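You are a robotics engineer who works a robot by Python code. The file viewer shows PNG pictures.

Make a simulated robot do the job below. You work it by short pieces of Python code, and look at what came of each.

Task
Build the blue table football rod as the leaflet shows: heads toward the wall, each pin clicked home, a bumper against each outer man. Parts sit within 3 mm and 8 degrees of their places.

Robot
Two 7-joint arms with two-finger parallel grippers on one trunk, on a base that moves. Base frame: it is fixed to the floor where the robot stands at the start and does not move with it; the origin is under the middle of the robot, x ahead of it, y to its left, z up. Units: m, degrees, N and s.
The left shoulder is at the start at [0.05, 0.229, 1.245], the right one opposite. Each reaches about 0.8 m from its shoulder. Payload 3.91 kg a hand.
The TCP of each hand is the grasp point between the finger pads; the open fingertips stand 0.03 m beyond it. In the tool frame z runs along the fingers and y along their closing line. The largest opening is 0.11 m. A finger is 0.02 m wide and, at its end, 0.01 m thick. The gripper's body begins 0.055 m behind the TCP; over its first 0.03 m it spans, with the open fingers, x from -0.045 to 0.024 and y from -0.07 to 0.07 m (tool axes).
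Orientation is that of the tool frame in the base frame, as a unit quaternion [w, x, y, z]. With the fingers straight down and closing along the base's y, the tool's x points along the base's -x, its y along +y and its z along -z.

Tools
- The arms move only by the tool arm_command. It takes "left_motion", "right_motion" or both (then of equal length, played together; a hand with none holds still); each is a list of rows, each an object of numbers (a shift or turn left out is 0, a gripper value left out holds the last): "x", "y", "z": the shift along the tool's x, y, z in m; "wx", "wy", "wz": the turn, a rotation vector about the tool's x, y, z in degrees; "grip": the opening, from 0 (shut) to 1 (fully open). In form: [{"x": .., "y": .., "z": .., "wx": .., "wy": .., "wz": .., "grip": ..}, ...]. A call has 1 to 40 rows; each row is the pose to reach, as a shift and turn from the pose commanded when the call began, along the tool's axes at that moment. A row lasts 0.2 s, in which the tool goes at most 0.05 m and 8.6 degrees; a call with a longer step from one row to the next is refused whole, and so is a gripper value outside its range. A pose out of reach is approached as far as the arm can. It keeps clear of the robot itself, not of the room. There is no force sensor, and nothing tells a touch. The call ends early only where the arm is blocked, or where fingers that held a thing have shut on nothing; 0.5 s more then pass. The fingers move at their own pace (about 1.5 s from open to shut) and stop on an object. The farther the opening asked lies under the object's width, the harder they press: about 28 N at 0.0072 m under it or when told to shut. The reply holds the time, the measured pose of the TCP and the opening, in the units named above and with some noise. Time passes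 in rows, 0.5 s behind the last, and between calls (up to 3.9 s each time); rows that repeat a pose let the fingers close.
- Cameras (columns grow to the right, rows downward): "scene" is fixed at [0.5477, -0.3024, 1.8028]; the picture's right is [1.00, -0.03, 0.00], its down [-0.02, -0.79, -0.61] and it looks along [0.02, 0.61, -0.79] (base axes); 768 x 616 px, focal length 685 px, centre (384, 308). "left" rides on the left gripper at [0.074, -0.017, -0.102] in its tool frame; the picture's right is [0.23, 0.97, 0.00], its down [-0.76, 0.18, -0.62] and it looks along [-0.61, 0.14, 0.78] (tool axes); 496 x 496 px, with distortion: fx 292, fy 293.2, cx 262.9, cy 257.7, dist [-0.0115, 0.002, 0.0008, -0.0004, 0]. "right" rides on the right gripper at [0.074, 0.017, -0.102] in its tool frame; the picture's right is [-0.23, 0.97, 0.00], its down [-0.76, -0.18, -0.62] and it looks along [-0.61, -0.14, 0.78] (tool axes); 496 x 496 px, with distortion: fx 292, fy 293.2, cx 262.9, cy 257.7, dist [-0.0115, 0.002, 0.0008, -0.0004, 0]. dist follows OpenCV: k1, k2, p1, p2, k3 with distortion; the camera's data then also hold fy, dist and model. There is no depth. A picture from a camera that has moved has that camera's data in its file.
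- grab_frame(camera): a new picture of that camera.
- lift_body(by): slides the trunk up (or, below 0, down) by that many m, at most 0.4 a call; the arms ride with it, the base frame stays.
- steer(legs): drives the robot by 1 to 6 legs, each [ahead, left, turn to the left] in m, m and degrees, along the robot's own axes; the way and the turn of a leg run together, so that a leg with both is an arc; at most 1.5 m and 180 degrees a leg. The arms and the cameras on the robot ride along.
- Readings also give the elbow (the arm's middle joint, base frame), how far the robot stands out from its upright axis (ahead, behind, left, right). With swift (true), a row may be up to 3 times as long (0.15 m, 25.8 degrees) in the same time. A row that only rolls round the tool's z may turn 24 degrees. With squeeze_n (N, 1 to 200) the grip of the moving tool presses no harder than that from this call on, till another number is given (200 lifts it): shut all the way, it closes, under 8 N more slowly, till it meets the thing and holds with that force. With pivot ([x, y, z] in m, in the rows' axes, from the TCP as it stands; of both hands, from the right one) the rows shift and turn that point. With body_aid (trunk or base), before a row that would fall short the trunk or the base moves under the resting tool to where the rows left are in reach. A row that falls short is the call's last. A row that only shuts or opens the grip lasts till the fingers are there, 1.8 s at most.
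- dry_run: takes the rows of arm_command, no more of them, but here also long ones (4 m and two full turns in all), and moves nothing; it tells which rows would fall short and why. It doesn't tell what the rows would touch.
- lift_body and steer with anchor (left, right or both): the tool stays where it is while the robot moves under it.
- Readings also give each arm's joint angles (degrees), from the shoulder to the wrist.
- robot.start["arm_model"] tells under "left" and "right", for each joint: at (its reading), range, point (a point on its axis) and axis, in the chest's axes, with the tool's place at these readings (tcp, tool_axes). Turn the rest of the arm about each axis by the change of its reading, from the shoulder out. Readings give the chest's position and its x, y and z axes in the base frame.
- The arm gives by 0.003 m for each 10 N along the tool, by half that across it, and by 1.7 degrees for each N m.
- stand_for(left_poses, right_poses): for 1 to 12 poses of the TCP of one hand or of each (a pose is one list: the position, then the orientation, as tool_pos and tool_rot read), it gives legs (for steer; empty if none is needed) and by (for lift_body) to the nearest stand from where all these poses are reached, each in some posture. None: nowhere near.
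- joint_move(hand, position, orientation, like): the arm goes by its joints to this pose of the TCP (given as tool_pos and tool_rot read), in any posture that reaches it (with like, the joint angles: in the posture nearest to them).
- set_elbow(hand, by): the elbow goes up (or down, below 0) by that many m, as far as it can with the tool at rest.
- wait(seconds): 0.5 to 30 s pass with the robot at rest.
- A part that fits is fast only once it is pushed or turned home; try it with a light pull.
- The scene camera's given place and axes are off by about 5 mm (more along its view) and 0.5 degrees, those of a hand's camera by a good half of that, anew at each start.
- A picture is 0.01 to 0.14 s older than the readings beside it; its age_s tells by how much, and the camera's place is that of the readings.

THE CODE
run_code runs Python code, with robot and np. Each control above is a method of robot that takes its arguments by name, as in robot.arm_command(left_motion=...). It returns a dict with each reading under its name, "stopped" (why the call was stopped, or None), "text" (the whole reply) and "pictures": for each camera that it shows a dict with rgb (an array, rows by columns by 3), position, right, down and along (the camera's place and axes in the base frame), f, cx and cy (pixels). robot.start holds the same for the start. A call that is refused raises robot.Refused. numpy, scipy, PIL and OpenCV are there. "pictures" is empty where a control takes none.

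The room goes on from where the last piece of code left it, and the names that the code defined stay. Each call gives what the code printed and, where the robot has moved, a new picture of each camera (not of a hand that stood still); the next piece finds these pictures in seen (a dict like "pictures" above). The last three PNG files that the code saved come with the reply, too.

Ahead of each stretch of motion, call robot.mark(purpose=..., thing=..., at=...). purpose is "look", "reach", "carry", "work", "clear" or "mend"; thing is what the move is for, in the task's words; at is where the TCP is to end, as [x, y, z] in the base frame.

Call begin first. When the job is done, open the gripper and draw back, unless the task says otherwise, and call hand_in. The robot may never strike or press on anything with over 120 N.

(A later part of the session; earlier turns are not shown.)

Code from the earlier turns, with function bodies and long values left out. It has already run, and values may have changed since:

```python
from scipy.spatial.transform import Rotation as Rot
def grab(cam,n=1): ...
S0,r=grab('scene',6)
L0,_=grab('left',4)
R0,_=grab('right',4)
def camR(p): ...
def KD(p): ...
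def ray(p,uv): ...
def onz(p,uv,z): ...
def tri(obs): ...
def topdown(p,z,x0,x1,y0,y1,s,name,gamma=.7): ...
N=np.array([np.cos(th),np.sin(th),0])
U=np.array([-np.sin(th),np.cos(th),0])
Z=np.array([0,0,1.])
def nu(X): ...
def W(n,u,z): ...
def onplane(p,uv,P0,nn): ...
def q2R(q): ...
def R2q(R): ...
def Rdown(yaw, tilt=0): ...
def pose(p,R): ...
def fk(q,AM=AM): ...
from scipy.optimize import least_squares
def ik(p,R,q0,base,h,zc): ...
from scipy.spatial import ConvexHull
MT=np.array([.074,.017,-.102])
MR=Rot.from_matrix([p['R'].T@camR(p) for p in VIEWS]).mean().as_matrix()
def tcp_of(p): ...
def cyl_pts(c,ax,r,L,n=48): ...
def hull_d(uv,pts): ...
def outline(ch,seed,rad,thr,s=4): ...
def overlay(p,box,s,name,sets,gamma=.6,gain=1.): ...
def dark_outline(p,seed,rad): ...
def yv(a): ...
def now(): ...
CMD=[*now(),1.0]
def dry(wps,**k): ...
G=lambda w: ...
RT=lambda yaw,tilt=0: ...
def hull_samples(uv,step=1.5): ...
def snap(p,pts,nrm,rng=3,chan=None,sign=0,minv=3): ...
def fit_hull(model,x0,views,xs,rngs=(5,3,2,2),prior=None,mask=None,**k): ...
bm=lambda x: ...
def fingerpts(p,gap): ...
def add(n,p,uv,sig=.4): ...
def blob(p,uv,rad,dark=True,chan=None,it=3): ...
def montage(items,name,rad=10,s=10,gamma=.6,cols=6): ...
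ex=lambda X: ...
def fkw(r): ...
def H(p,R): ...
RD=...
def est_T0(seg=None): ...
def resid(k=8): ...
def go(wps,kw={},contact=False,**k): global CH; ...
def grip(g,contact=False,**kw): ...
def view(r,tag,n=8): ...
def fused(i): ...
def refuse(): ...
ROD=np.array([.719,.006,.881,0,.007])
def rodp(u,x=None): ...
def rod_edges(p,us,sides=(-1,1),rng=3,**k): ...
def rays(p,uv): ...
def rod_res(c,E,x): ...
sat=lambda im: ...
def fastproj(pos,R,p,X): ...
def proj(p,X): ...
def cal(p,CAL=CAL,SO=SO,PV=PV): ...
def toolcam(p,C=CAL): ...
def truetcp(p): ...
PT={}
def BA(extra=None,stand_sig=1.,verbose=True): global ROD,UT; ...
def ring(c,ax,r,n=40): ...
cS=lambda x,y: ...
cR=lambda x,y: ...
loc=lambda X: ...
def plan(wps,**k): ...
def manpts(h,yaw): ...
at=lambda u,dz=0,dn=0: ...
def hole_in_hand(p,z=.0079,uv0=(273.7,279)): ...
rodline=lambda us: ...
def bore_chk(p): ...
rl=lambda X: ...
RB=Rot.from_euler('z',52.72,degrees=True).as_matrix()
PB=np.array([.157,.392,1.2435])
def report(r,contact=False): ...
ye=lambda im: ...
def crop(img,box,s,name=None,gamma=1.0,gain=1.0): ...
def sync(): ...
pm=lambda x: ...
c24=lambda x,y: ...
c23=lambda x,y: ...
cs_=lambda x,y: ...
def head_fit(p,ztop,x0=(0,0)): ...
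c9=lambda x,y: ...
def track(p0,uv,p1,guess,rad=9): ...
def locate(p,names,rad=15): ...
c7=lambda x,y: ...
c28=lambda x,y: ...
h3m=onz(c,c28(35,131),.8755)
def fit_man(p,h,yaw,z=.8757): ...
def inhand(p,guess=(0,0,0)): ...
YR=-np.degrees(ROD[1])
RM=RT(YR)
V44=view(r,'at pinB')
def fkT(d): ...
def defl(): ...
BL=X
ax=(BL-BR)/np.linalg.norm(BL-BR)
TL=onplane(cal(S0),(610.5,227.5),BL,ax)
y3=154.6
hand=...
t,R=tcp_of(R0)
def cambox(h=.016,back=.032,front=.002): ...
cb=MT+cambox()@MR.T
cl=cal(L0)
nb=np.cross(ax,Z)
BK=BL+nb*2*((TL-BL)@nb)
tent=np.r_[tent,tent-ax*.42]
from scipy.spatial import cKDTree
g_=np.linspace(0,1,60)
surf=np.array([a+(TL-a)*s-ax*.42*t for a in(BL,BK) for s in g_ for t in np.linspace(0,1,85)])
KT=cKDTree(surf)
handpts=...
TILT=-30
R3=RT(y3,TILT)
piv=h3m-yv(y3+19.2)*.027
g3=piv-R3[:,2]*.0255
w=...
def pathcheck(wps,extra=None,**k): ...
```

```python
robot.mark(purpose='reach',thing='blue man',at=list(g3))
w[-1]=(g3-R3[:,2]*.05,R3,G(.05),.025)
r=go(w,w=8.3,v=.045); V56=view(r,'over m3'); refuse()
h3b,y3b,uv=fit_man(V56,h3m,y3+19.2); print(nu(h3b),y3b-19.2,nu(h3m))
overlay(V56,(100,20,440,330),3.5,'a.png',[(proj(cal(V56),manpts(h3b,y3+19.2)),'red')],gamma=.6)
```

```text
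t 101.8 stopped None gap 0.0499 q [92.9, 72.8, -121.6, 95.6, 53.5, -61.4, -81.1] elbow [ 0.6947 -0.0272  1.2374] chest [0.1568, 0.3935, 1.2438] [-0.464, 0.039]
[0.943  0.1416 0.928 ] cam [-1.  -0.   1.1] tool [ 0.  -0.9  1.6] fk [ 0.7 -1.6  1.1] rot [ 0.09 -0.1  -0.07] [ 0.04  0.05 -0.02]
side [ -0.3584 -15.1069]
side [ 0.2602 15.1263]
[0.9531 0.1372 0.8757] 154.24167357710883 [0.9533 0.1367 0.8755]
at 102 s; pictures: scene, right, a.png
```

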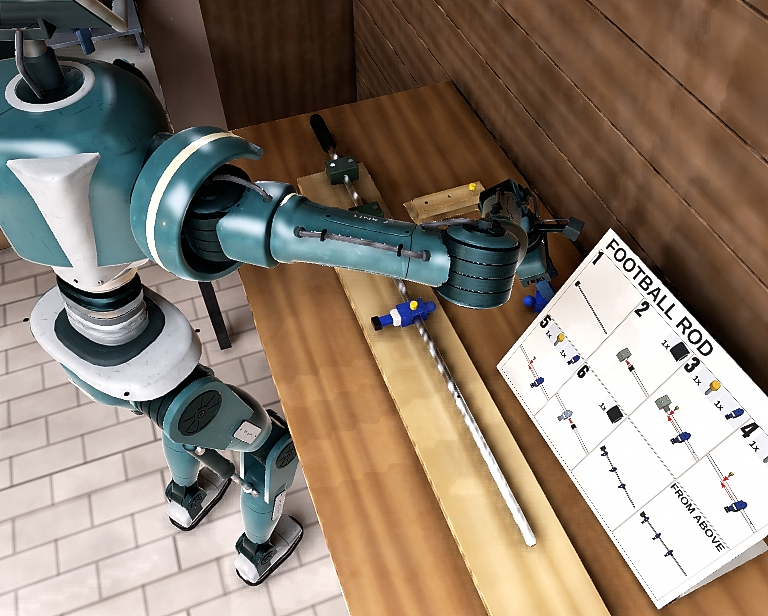

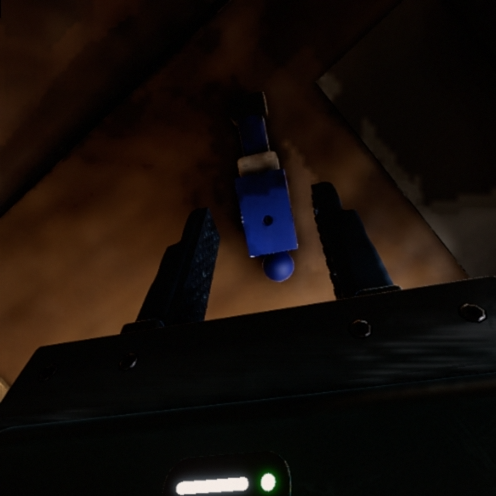

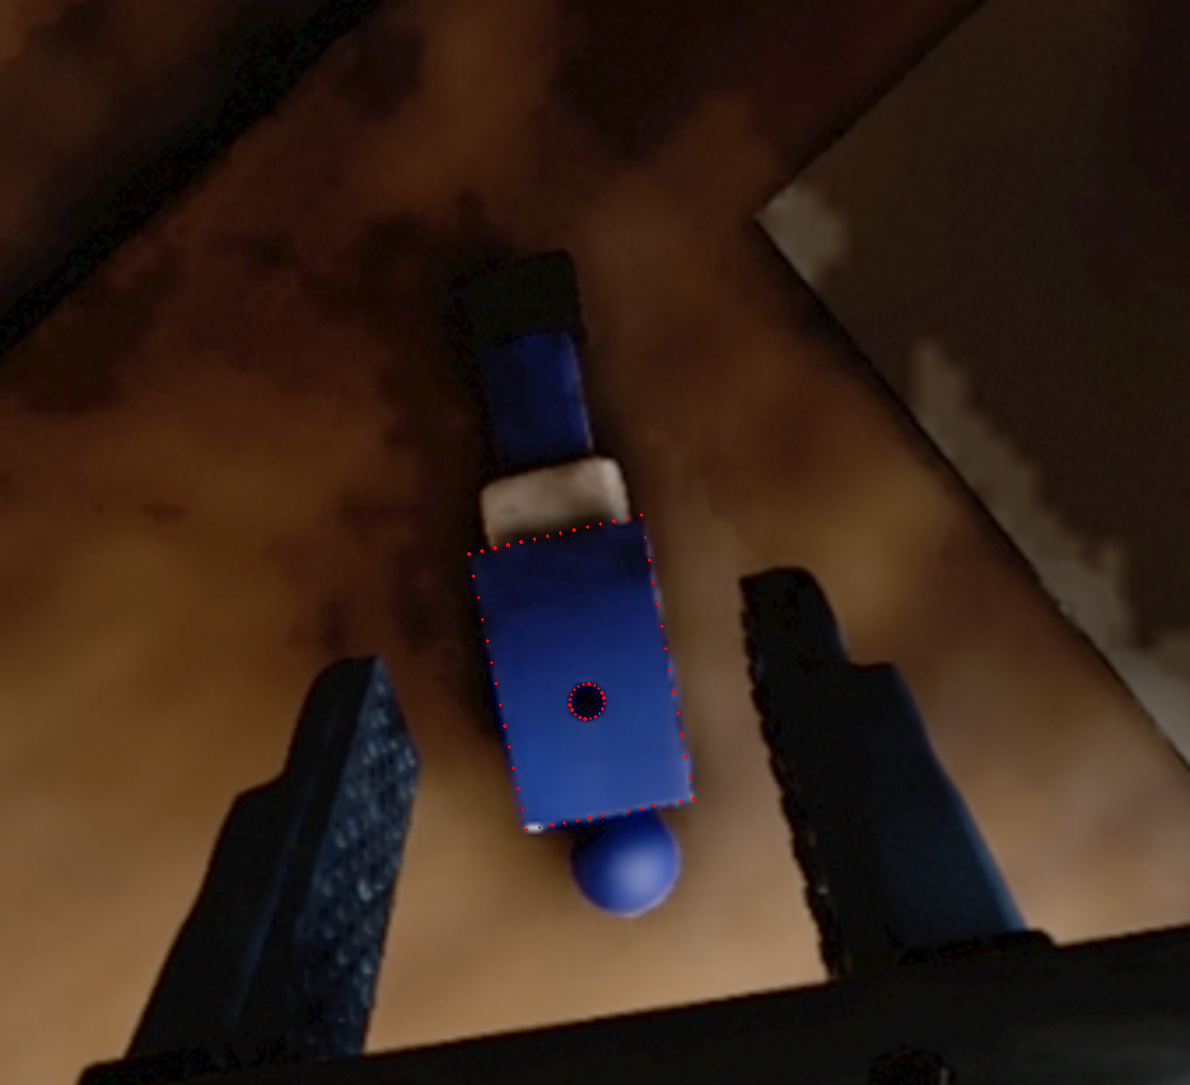

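```python
print('leaflet foot corner',nu(onz(cal(V56),(315,82),.851)))
sync(); piv=h3b-yv(y3+19.2)*.026; piv[2]=.8622; g3=piv-R3[:,2]*.0255
r=go([(g3-R3[:,2]*.02,R3,G(.046)),(g3,None,G(.043))],v=.018); V57=view(r,'at m3',14); refuse()
t,R=truetcp(V57); uv=blob(V57,proj(cal(V57),h3b),9); hw=onz(cal(V57),uv,.8755); hh=R.T@(hw-t); print(nu(hw),hh,uv)
if abs(hh[1])<.003:
    r=grip(G(.02)); V58=view(r,'m3 held',14); refuse()
    overlay(V58,(160,80,380,340),4.5,'a.png',[(proj(cal(V58),manpts(hw,y3+19.2)),'red')],gamma=.5)
```

```text
leaflet foot corner [1.005  0.0636 0.851 ]
t 102.9 stopped None gap 0.0443 q [88.0, 67.2, -124.8, 85.1, 54.7, -52.2, -80.2] elbow [ 0.7109 -0.0038  1.2253] chest [0.1568, 0.3936, 1.244] [-0.464, 0.039]
[0.9645 0.1318 0.8843] cam [0.8 0.5 0.3] tool [-0.   0.2  0.4] fk [ 1.8 -1.3  0.7] rot [ 0.12 -0.14 -0.04] [ 0.12 -0.13 -0.1 ]
[0.9526 0.1375 0.8755] [-0.0172  0.0004  0.0012] [271.1135 275.2279]
t 103.7 stopped None gap 0.0295 q [88.0, 67.2, -124.8, 85.2, 54.7, -52.2, -80.2] elbow [ 0.7103 -0.0036  1.2282] chest [0.1569, 0.3935, 1.244] [-0.464, 0.039]
[0.9645 0.1318 0.8843] cam [0.6 0.5 0.4] tool [-0.2  0.3  0.5] fk [ 1.3 -0.7  0.5] rot [ 0.15 -0.14 -0.02] [ 0.15 -0.02 -0.1 ]
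at 104 s; pictures: scene, right, a.png
```

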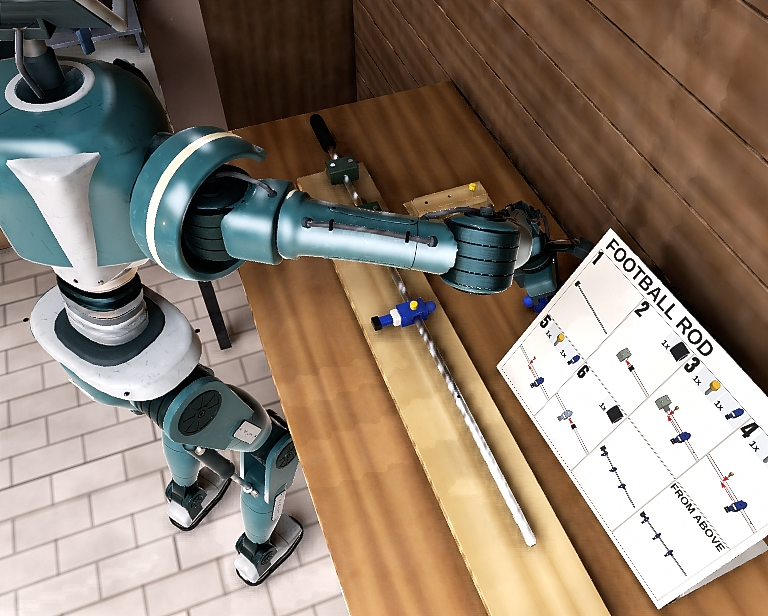

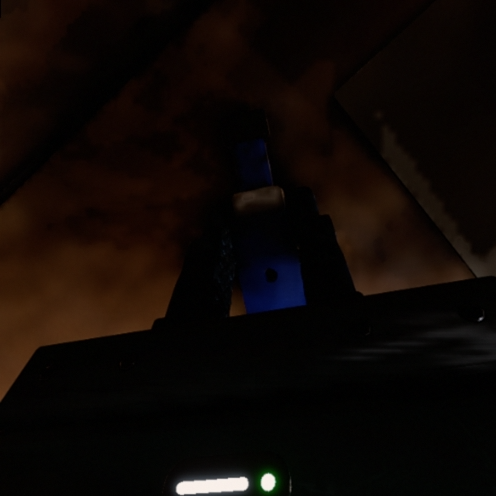

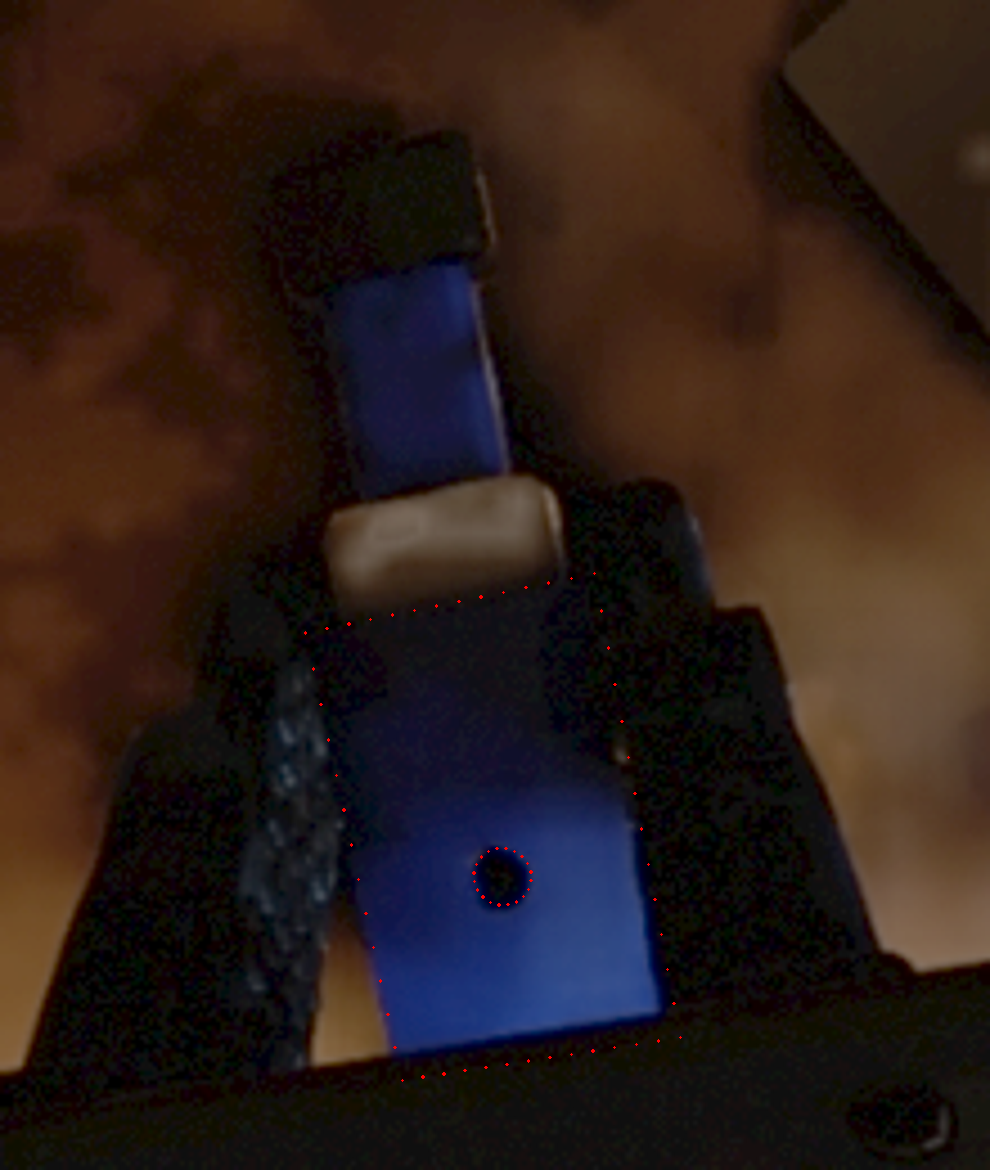

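```python
t,R=truetcp(V58); uv=blob(V58,(271,275),9); hw=onz(cal(V58),uv,.8758); H3=R.T@(hw-t); print(H3); H3[1]=0
RM3=RT(YR,TILT); DN=RM3.T@(-Z); B3=H3+DN*.0132; print(B3)
at3=lambda u,dz=0,dn=0:rodp(u)-RM3@B3+Z*dz+N*dn
fw=RM3.T@N; manp=np.array([B3+fw*a+DN*b+[0,c,0] for a in(-.075,.043) for b in(-.013,.0135) for c in(-.015,.015)])
sync()
w=[(CMD[0]-R3[:,2]*.05+U*.004,None,None,.025),(W(.905,.185,.96),RT(142,TILT)),(W(.74,.15,.975),RT(62,TILT)),(W(.69,-.03,.965),RT(22,TILT)),(at3(-.278,.036,-.004),RM3),(at3(-.272,.006),None,None,.02)]
pathcheck(w+[(at3(-.26),),(at3(.005),)],extra=manp,w=8.3,v=.045); dry(w+[(at3(-.26),),(at3(.005),)],v=.1,w=20)
```

```text
[-0.0168  0.0002  0.001 ]
[-0.0234  0.      0.0125]
[[  44   62  859   89   68 -125   88   54  -55  -80]
 [  46   78  879   92   70 -124   93   54  -59  -80]
 [  55  104  900   95   71 -123   98   54  -66  -75]
 [  85  134  919   96   68 -121  102   57  -75  -65]
 [  82  148  925   97   67 -120  104   59  -81  -57]
 [  69  153  927   97   67 -120  105   62  -85  -49]
 [  58  157  928   96   67 -119  107   65  -89  -41]
 [  54  160  930   96   67 -119  108   68  -92  -33]
 [  56  162  931   96   67 -118  108   71  -95  -25]
 [  57  164  933   96   68 -118  109   75  -97  -18]
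 [  67  165  934   95   69 -117  110   78  -98  -10]
 [  84  166  936   95   70 -117  112   82  -99   -2]
 [  96  166  938   95   72 -116  113   85 -100    5]
 [ 104  164  938   95   75 -116  115   88 -100   12]
 [  97  149  937   95   82 -116  116   88 -100   14]
 [  95  125  935   95   90 -116  116   88 -100   15]
 [  84  108  933   95   98 -116  115   88 -100   15]
 [  90  105  931   95  104 -115  113   88 -101   14]
 [  97  108  928   94  110 -115  109   88 -101   12]
 [  97  107  924   94  114 -114  103   87 -100    6]
 [  96  105  920   93  115 -114   95   87  -99    1]
 [  95  103  916   94  115 -115   86   87  -98   -5]
 [  94  101  911   95  114 -117   74   88  -97  -12]
 [  93  100  907   97  110 -122   59   91  -95  -19]
 [  87   94  896  102  106 -132   48   96  -93  -24]
 [  77   83  878  106  104 -140   47   99  -90  -24]
 [  70   76  869  104  107 -136   57   97  -89  -16]
 [  67   73  868  102  109 -131   69   94  -91   -6]
 [  65   70  868  101  110 -129   78   93  -91    3]
 [  62   68  868  102  110 -129   86   94  -91   11]
 [  60   65  868  102  108 -130   93   95  -90   19]
 [  57   63  868  103  105 -132   98   97  -88   26]
 [  56   62  868  103  102 -133  100   98  -86   30]]
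17 every row is in reach
at 104 s; pictures: scene
```

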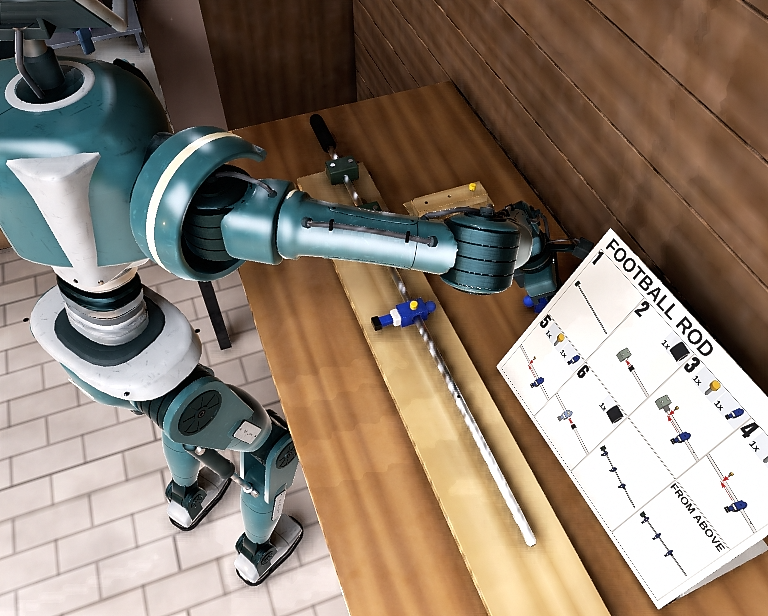

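```python
robot.mark(purpose='carry',thing='blue man',at=list(at3(-.26)))
r=go(w,v=.045,w=8.3); V59=view(r,'m3 behind tip'); refuse()
tc=toolcam(V59); uv=blob(V59,(271,275),9); print(uv,onplane(tc,uv,H3,DN))
E=rod_edges(V59,np.linspace(-.228,-.17,12),rng=4); print(np.round(rod_res(cal(V59),E,ROD),1))
t,R=truetcp(V59); b=t+R@B3; print('bore - rod',nu(b-rodp(b@U))*1000,b@U)
Rman=np.c_[fw,[0,1,0],-DN]
overlay(V59,(160,80,496,340),4,'a.png',[([e[0] for e in E],'red'),(proj(tc,manpts(H3,Rman)),'yellow')],gamma=.6)
```

```text
t 109.5 stopped None gap 0.0295 q [105.6, 101.6, -145.8, 44.2, 104.8, -87.2, -25.6] elbow [ 0.573  -0.1236  1.214 ] chest [0.1566, 0.393, 1.2455] [-0.464, 0.039]
[ 0.7014 -0.2714  0.9105] cam [ 1.7 -1.7  0.2] tool [ 1.3 -0.7  0.5] fk [ 1.6 -2.1 -0.1] rot [-0.26  0.03  0.21] [-0.13 -0.02 -0.05]
[269.3532 274.2899] [-0.0165 -0.0003  0.0012]
[-2.7 -2.8 -2.7 -2.6 -2.7 -2.5 -2.4 -2.6 -2.4 -2.4 -2.5 -2.4 -3.  -2.9 -2.9 -3.6 -3.3 -2.8 -3.3 -3.1 -2.2 -2.8 -3.1 -3. ]
bore - rod [1.435  0.     7.1585] -0.2733066810447409
at 110 s; pictures: scene, right, a.png
```

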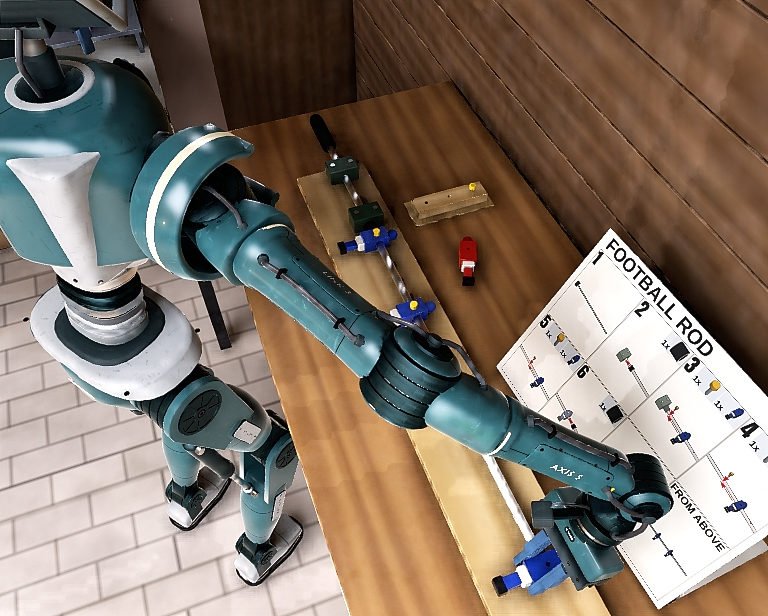

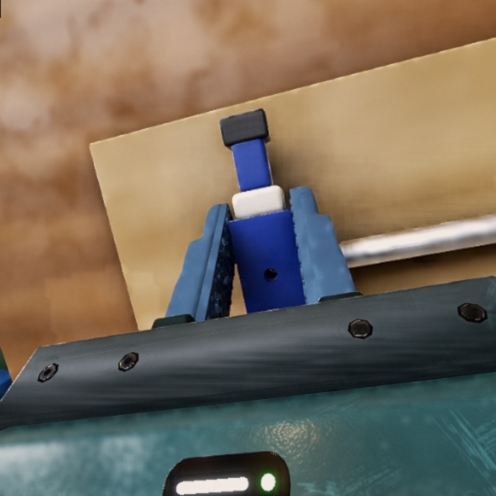

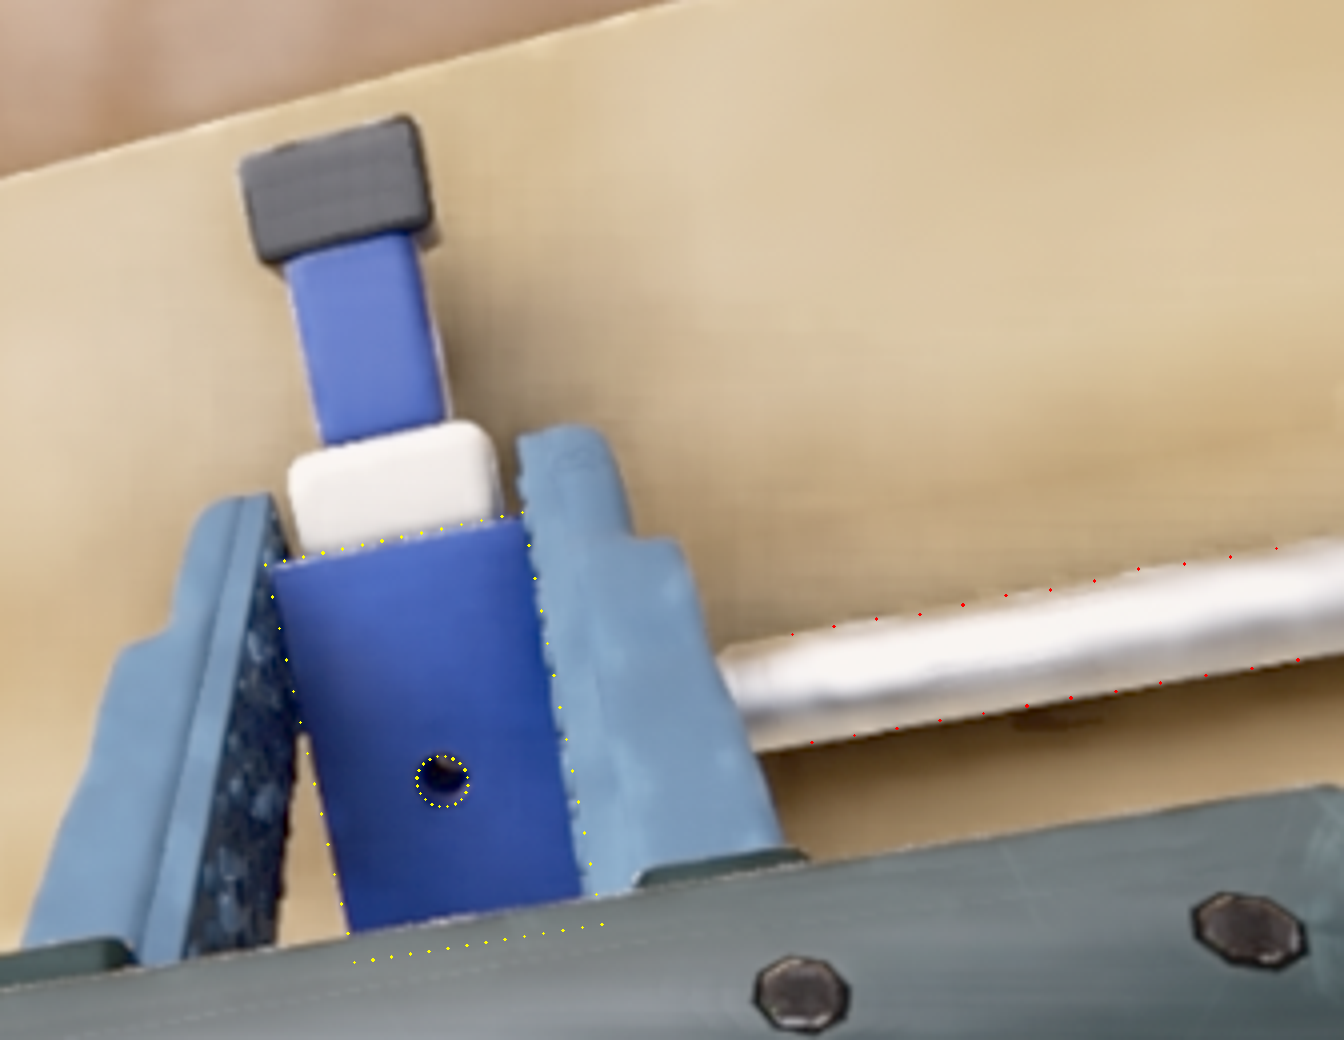

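```python
def rod_offset(p,E):
    f=lambda d:rod_res(cal(p),E,ROD+[d[0]/1000,0,0,0,0]); return least_squares(f,[0.],loss='cauchy').x[0]
dn=rod_offset(V59,E); print('rod seen at n offset',dn,'-> bore - seen rod',nu(b-rodp(b@U))[0]*1000-dn)
S4,_=grab('scene',6); S4['cam']='scene';S4['stand']=0
overlay(S4,(480,520,580,610),10,'a.png',[(proj(cal(S4),t+manpts(H3,Rman)@R.T),'yellow')],gamma=.8)
```

```text
rod seen at n offset 1.5960721809759406 -> bore - seen rod -0.16107755130048185
at 110 s; pictures: a.png
```

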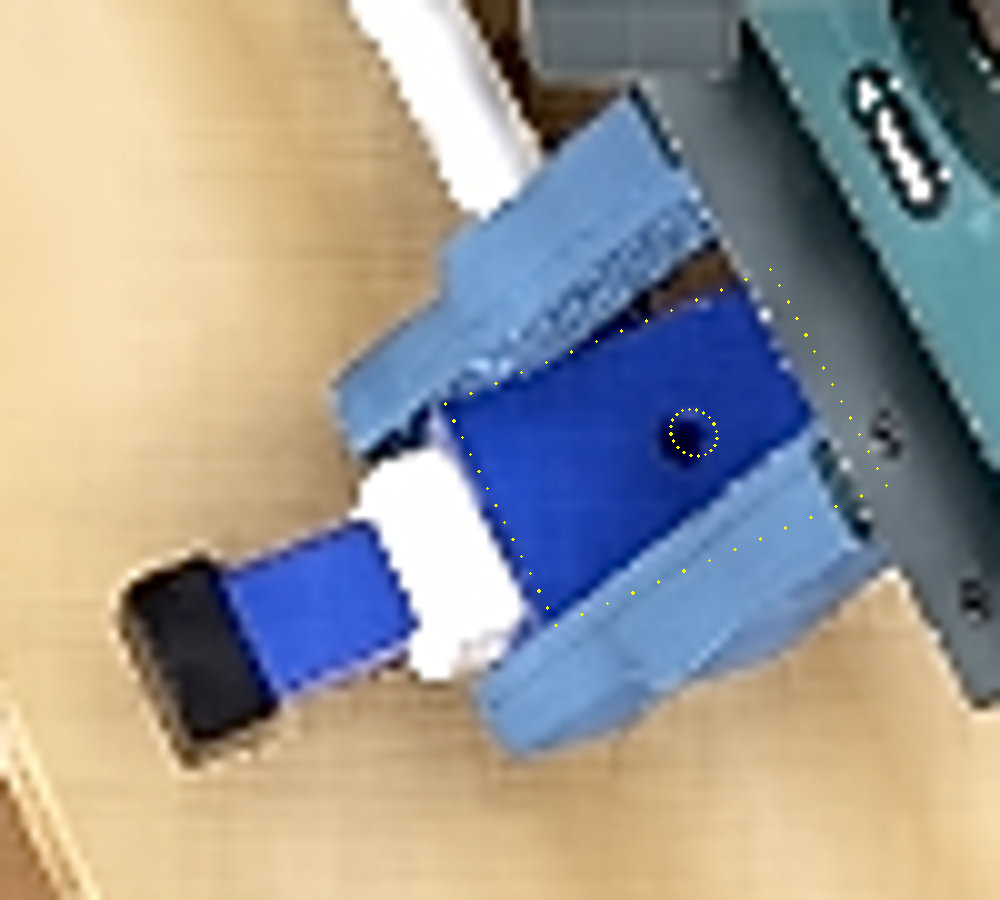

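```python
robot.mark(purpose='work',thing='blue man',at=list(at3(.005)))
r=go([(at3(-.262,.0002),),(at3(-.238,.0002),)],v=.006,contact=True)
V60=view(r,'m3 on tip'); refuse()
def chk3(p):
    t,R=truetcp(p); b=t+R@B3; u=b@U; E=rod_edges(p,np.linspace(u+.045,u+.1,10),rng=4); dn=rod_offset(p,E)
    print('bore - rod',nu(b-rodp(u))*1000,'seen dn',dn,'u',u,'foot shift',track(V59,(262,112),p,(262,112),8))
chk3(V60)
crop(V60['rgb'],(160,80,496,340),4,'a.png',.6)
```

```text
t 111.2 stopped None gap 0.0295 q [100.5, 105.2, -136.1, 56.3, 99.7, -87.6, -16.3] elbow [ 0.5597 -0.1312  1.2173] chest [0.157, 0.3927, 1.2454] [-0.464, 0.039]
[ 0.7017 -0.2374  0.9047] cam [ 0.3 -0.9 -0.2] tool [ 0.9 -0.8 -0.4] fk [ 1.3 -0.9 -0.9] rot [-0.28  0.02  0.14] [-0.24  0.   -0.02]
bore - rod [0.8048 0.     0.5307] seen dn 1.116692869172799 u -0.23868671623607685 foot shift (array([262.2727, 111.9091]), np.float32(0.9982242))
at 111 s; pictures: scene, right, a.png
```

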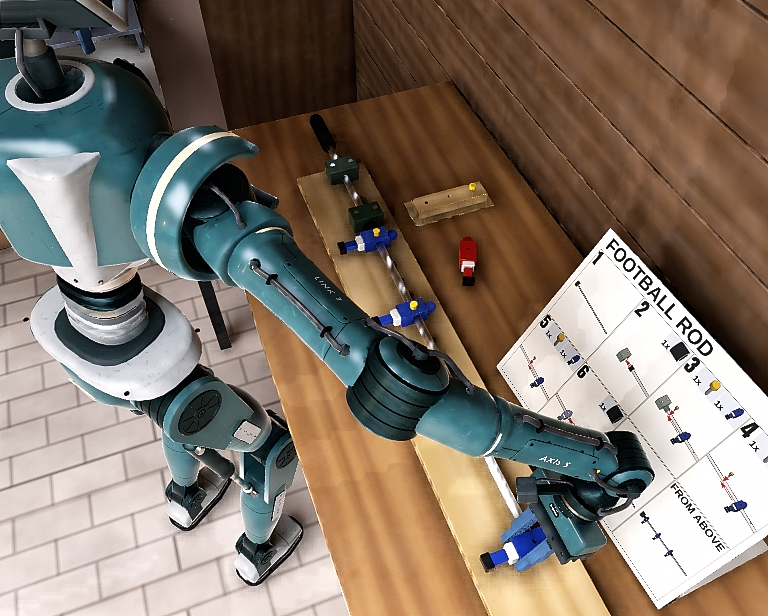

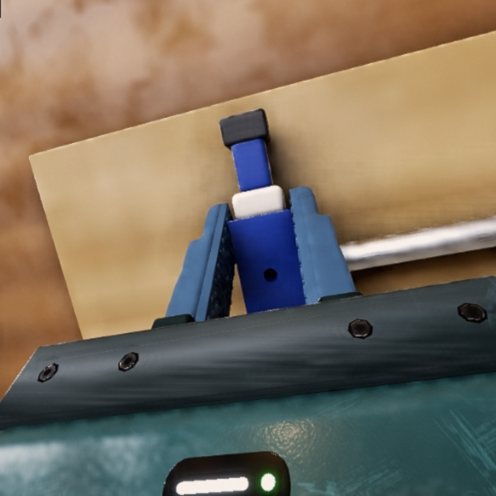

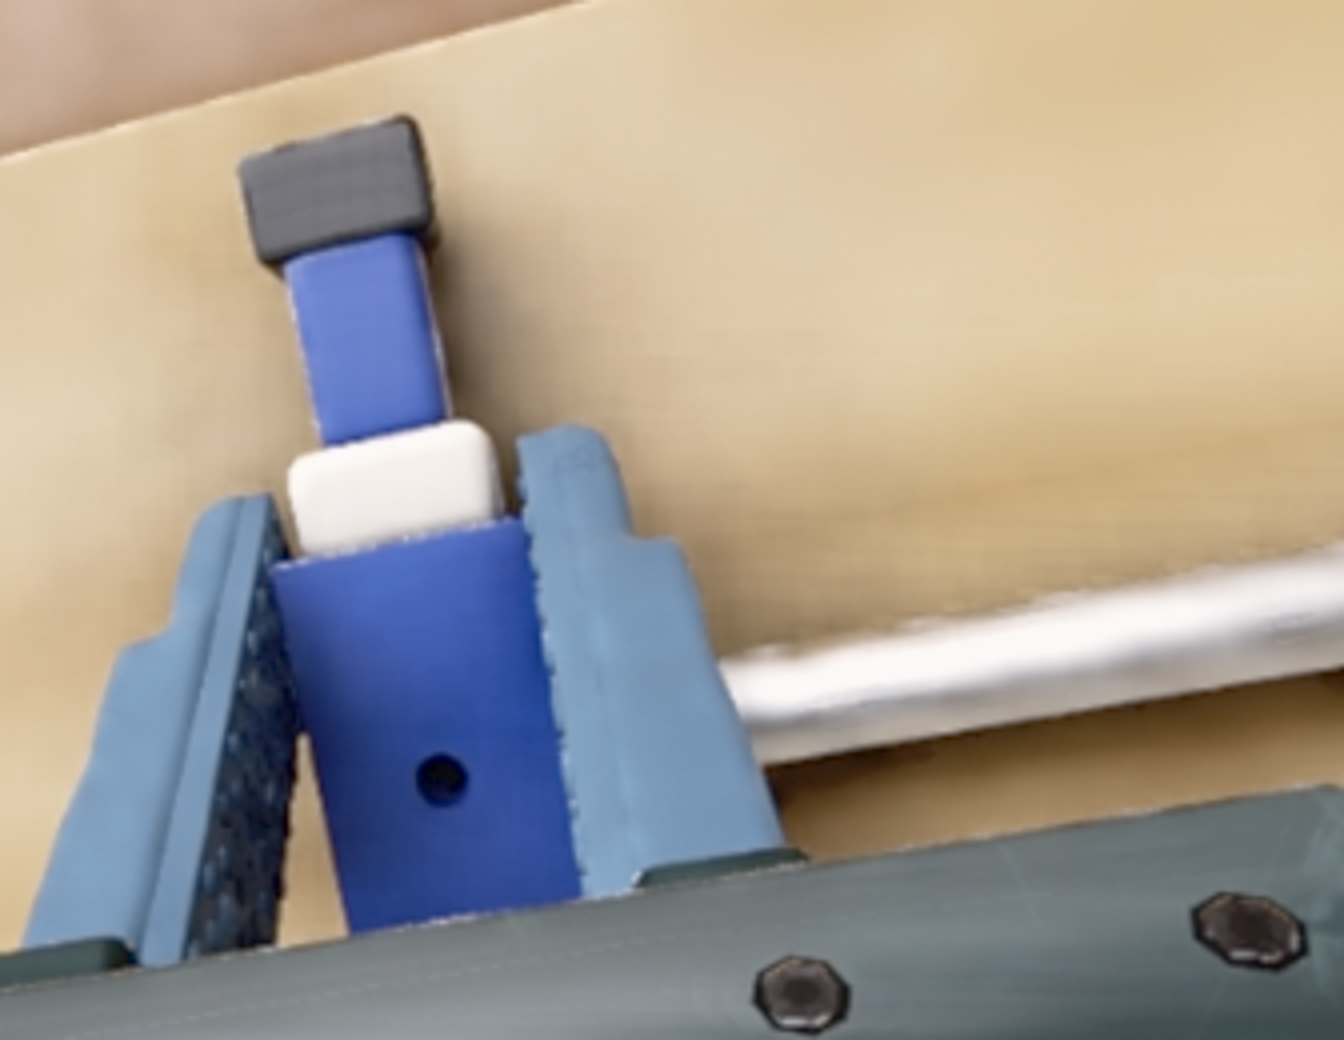

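```python
r=go([(at3(-.21,.0002),None,None,.012),(at3(-.048,.0002),)],v=.026,contact=True)
V61=view(r,'m3 near h3'); refuse(); chk3(V61)
uv=blob(V61,proj(cal(V61),PT['h3']),9); print(uv,proj(cal(V61),PT['h3']))
t,R=truetcp(V61); HO3=B3-DN*.007; d=(onz(cal(V61),uv,PT['h3'][2]-.0003)-t-R@HO3)@U; print('to go seen',d,'by pose',(PT['h3']-t-R@HO3)@U)
montage([('h3',V61,uv),('m',V61,proj(tc,H3))],'a.png',rad=15,s=12,gamma=.6)
```

```text
t 113.6 stopped None gap 0.0295 q [95.9, 105.8, -126.9, 94.5, 97.2, -86.8, 20.8] elbow [ 0.5526 -0.1335  1.2234] chest [0.156, 0.3926, 1.2415] [-0.464, 0.039]
[ 0.7034 -0.0474  0.9044] cam [-0.1  1.5 -1.3] tool [-0.7 -0.5 -1.5] fk [ 0.4 -0.5 -0.4] rot [-0.08 -0.12  0.21] [-0.06 -0.14  0.28]
bore - rod [-0.2543  0.     -1.4378] seen dn 0.035248742516071935 u -0.04765945832185662 foot shift (array([261.9091, 111.7273]), np.float32(0.9956808))
[383.3465 254.3794] [384.3381 254.0178]
to go seen 0.052609456016621446 by pose 0.05298708445094726
at 114 s; pictures: scene, right, a.png
```

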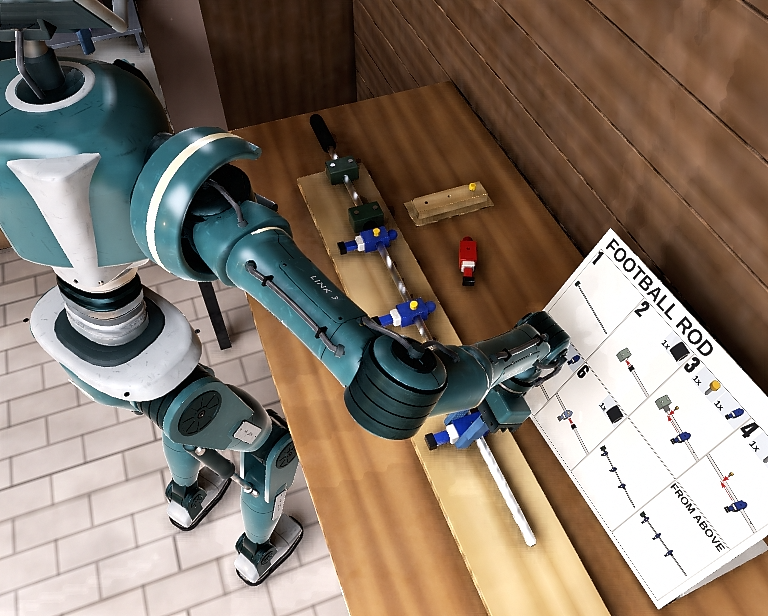

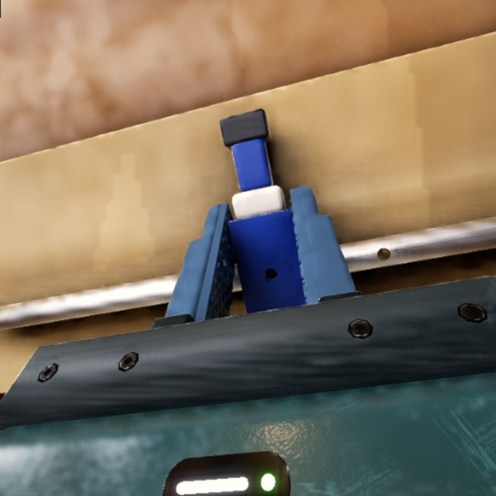

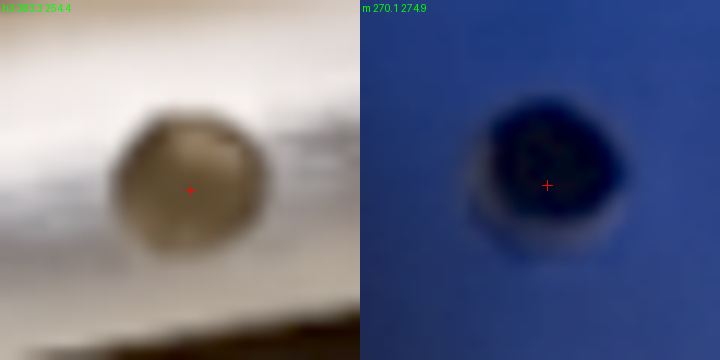

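```python
u0=(CMD[0]+RM3@B3)@U; d=.0530
r=go([(at3(u0+d-.008,.0003),),(at3(u0+d,.0003),None,None,.005)],v=.02,contact=True)
V62=view(r,'m3 placed',16); refuse(); t,R=truetcp(V62); print('man - hole',nu(t+R@HO3-PT['h3'])*1000)
a,b=[RD[i]['fk'] for i in(-2,-1)]; print('fk moved',((b@np.r_[HO3,1])-(a@np.r_[HO3,1]))[:3]@U)
overlay(V62,(255,260,285,290),24,'a.png',[(proj(tc,ring(HO3,DN,.003,24)),'red')],gamma=.6,gain=1.5)
S5,_=grab('scene',6); S5['cam']='scene';S5['stand']=0
overlay(S5,(400,350,500,440),10,'b.png',[(proj(cal(S5),manpts(PT['h3']+Z*.0062,19.2+YR)),'yellow')],gamma=.8)
```

```text
t 115.1 stopped None gap 0.0295 q [90.7, 100.4, -124.1, 99.7, 100.4, -82.7, 29.1] elbow [ 0.5805 -0.121   1.2342] chest [0.1562, 0.3924, 1.244] [-0.464, 0.039]
[0.7039 0.0056 0.9045] cam [-0.2 -0.4 -0.5] tool [-0.4 -0.2 -1.2] fk [ 0.9 -1.4 -1.9] rot [ 0.02 -0.01  0.16] [ 0.15 -0.06  0.11]
man - hole [-0.0556 -0.7447 -0.6381]
fk moved 0.0521635424051961
at 115 s; pictures: scene, right, a.png, b.png
```

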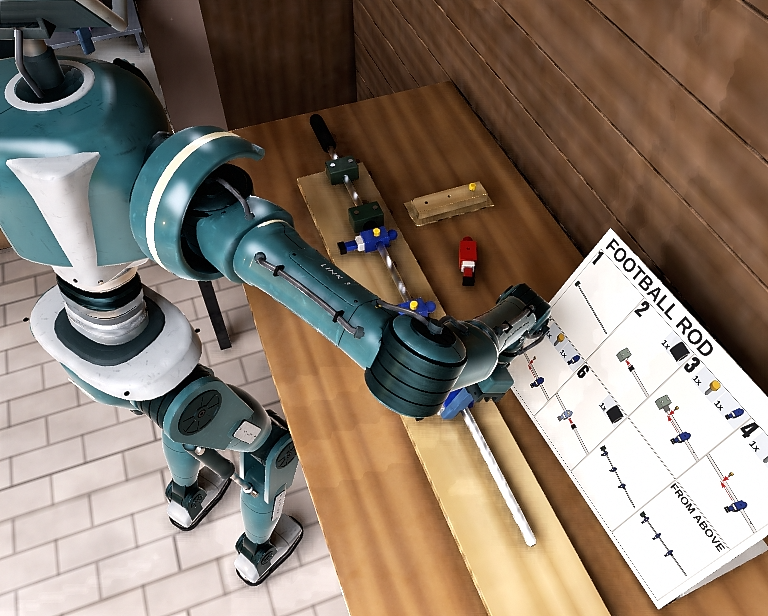

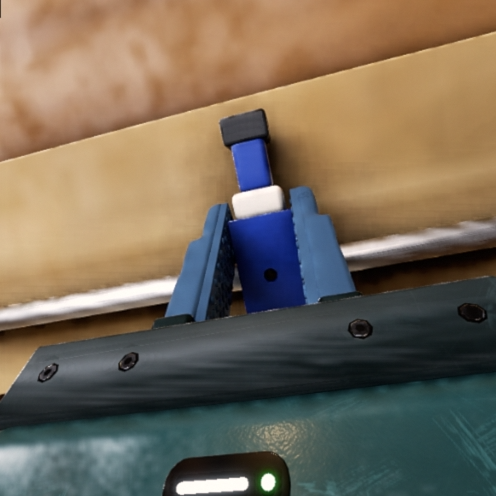

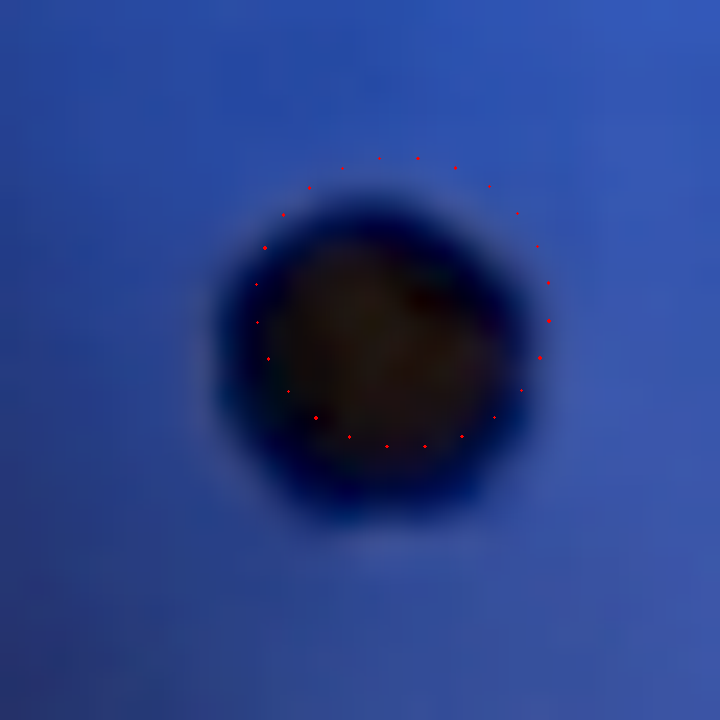

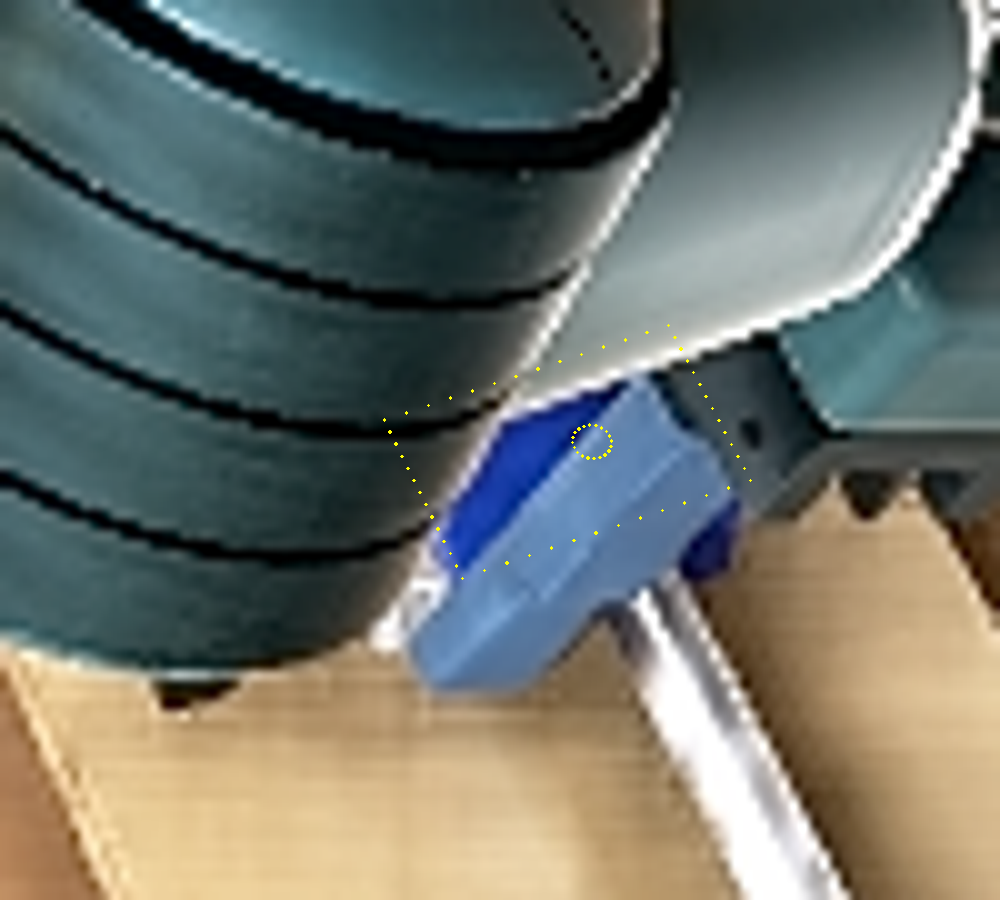

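```python
robot.mark(purpose='clear',thing='blue man',at=list(at3(.005,.05)))
r=grip(G(.043),contact=True); V63=view(r,'m3 released'); refuse()
uv=blob(V63,(270,275),10); print(uv,nu(onz(cal(V63),uv,.8946)-PT['h3'])*1000)
sync(); PT['pC']=W(.9499,.4392,.888); gp=np.r_[PT['pC'][:2],.9108]
w=[(CMD[0]+W(-.003,0,.038),None,None,.025),(W(.73,.12,.968),RT(0,-17),G(.04)),(gp+W(-.03,-.03,.04),RM,G(.028)),(gp+Z*.018,RM,G(.026),.02),(gp,None,G(.022),.009)]
pathcheck(w,v=.045); dry(w,v=.045)
```

```text
t 115.6 stopped None gap 0.0421 q [90.7, 100.4, -124.1, 99.8, 100.4, -82.7, 29.2] elbow [ 0.5805 -0.121   1.2342] chest [0.1563, 0.3924, 1.244] [-0.464, 0.039]
[0.7039 0.0056 0.9045] cam [-0.2 -0.3 -0.5] tool [-0.6 -0.  -1.2] fk [ 0.6 -0.9 -1.8] rot [ 0.02 -0.02  0.15] [ 0.12 -0.06  0.  ]
[267.4919 274.9282] [-0.5452 -1.6588  5.9182]
[[  63   68  885   91  102 -122  101  100  -86   30]
 [  73   79  907   92  104 -118  104  100  -90   32]
 [  78   91  919   94  103 -116  109   98  -89   39]
 [  80  103  928   95   99 -115  114   97  -86   46]
 [  90  119  935   96   94 -114  116   95  -83   54]
 [ 102  124  934   96   86 -114  113   96  -81   58]
 [ 115  132  932   95   79 -114  108   97  -78   61]
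 [ 135  139  930   94   71 -113  103   97  -76   63]
 [ 162  144  928   93   64 -112   97   97  -74   64]
 [ 195  152  926   92   56 -111   89   98  -73   65]
 [ 229  162  924   91   49 -110   81   98  -73   64]
 [ 264  176  922   90   41 -109   71   98  -72   62]
 [ 295  193  919   88   34 -109   61   99  -72   60]
 [ 309  206  911   86   29 -108   51  100  -73   55]
 [ 319  220  902   84   24 -107   42  101  -73   51]
 [ 325  229  894   82   21 -106   35  102  -73   48]
 [ 325  231  885   81   20 -106   34  102  -72   47]
 [ 325  232  881   81   20 -106   33  102  -72   47]]
18 every row is in reach
at 116 s; pictures: scene, right
```

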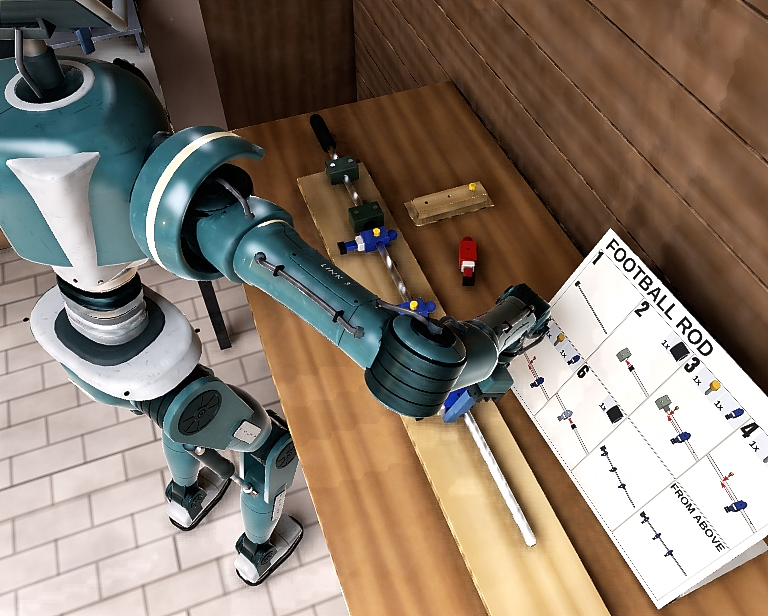

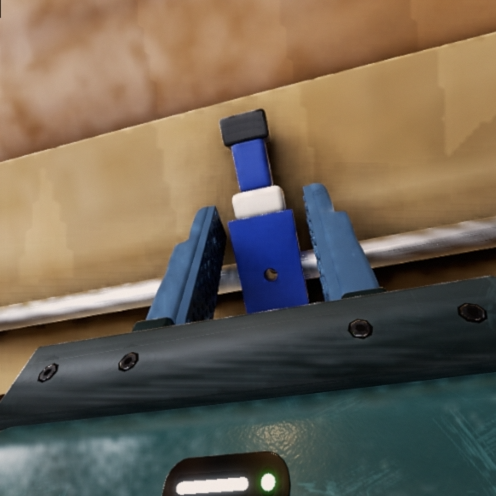

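```python
overlay(V63,(255,260,285,290),24,'b.png',[(proj(tc,ring(HO3,DN,.003,24)),'red'),(proj(tc,ring(H3,DN,.003,24)),'yellow'),(proj(tc,ring(B3+DN*.007,DN,.003,24)),'lime')],gamma=.6,gain=1.3)
robot.mark(purpose='reach',thing='pin',at=list(gp))
r=go(w,v=.045); V64=view(r,'at pinC',12); refuse()
t,R=truetcp(V64); zt=R.T@(PT['pC']-t); xp,E1,res=head_fit(V64,zt[2],zt[:2]); print(zt,xp,res)
c=cal(V64); uvh=blob(V64,proj(c,W(.9005,.4394,.874)),13); X=onz(c,uvh,.874); print(uvh,nu(X),R.T@(X+.05*N-t)); print('B ref',blob(V44,(235,103),13),track(V44,(262,213),V64,(262,213),18))
overlay(V64,(190,70,340,300),5,'a.png',[(E1,'red'),(proj(toolcam(V44),pm(xp)),'blue')],gamma=.6,gain=1.3)
S6,_=grab('scene',8); S6['cam']='scene';S6['stand']=0
overlay(S6,(400,350,500,440),10,'c.png',[(proj(cal(S6),manpts(PT['h3']+Z*.0062,19.2+YR)),'yellow')],gamma=.8)
```

```text
t 119.8 stopped None gap 0.0215 q [80.5, 19.4, -106.2, 32.5, 101.6, -72.1, 46.7] elbow [0.736  0.247  1.1924] chest [0.1563, 0.3924, 1.2444] [-0.464, 0.039]
[0.9497 0.4395 0.9108] cam [-0.2 -0.2  0.4] tool [ 0.3 -0.2  1.2] fk [ 0.7 -0.2 -0.5] rot [-0.13  0.14 -0.2 ] [-0.09  0.13 -0.13]
[-0.0001 -0.0001  0.0236] [-0.0003  0.      0.0268  0.0065  0.0065] 0.2066105108580274
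[234.4522 106.1493] [0.9008 0.4392 0.874 ] [-0.001  -0.0001  0.0376]
B ref [234.6772 103.3789] (array([262.3636, 215.3636]), np.float32(0.9720651))
at 120 s; pictures: scene, right, b.png, a.png, c.png
```

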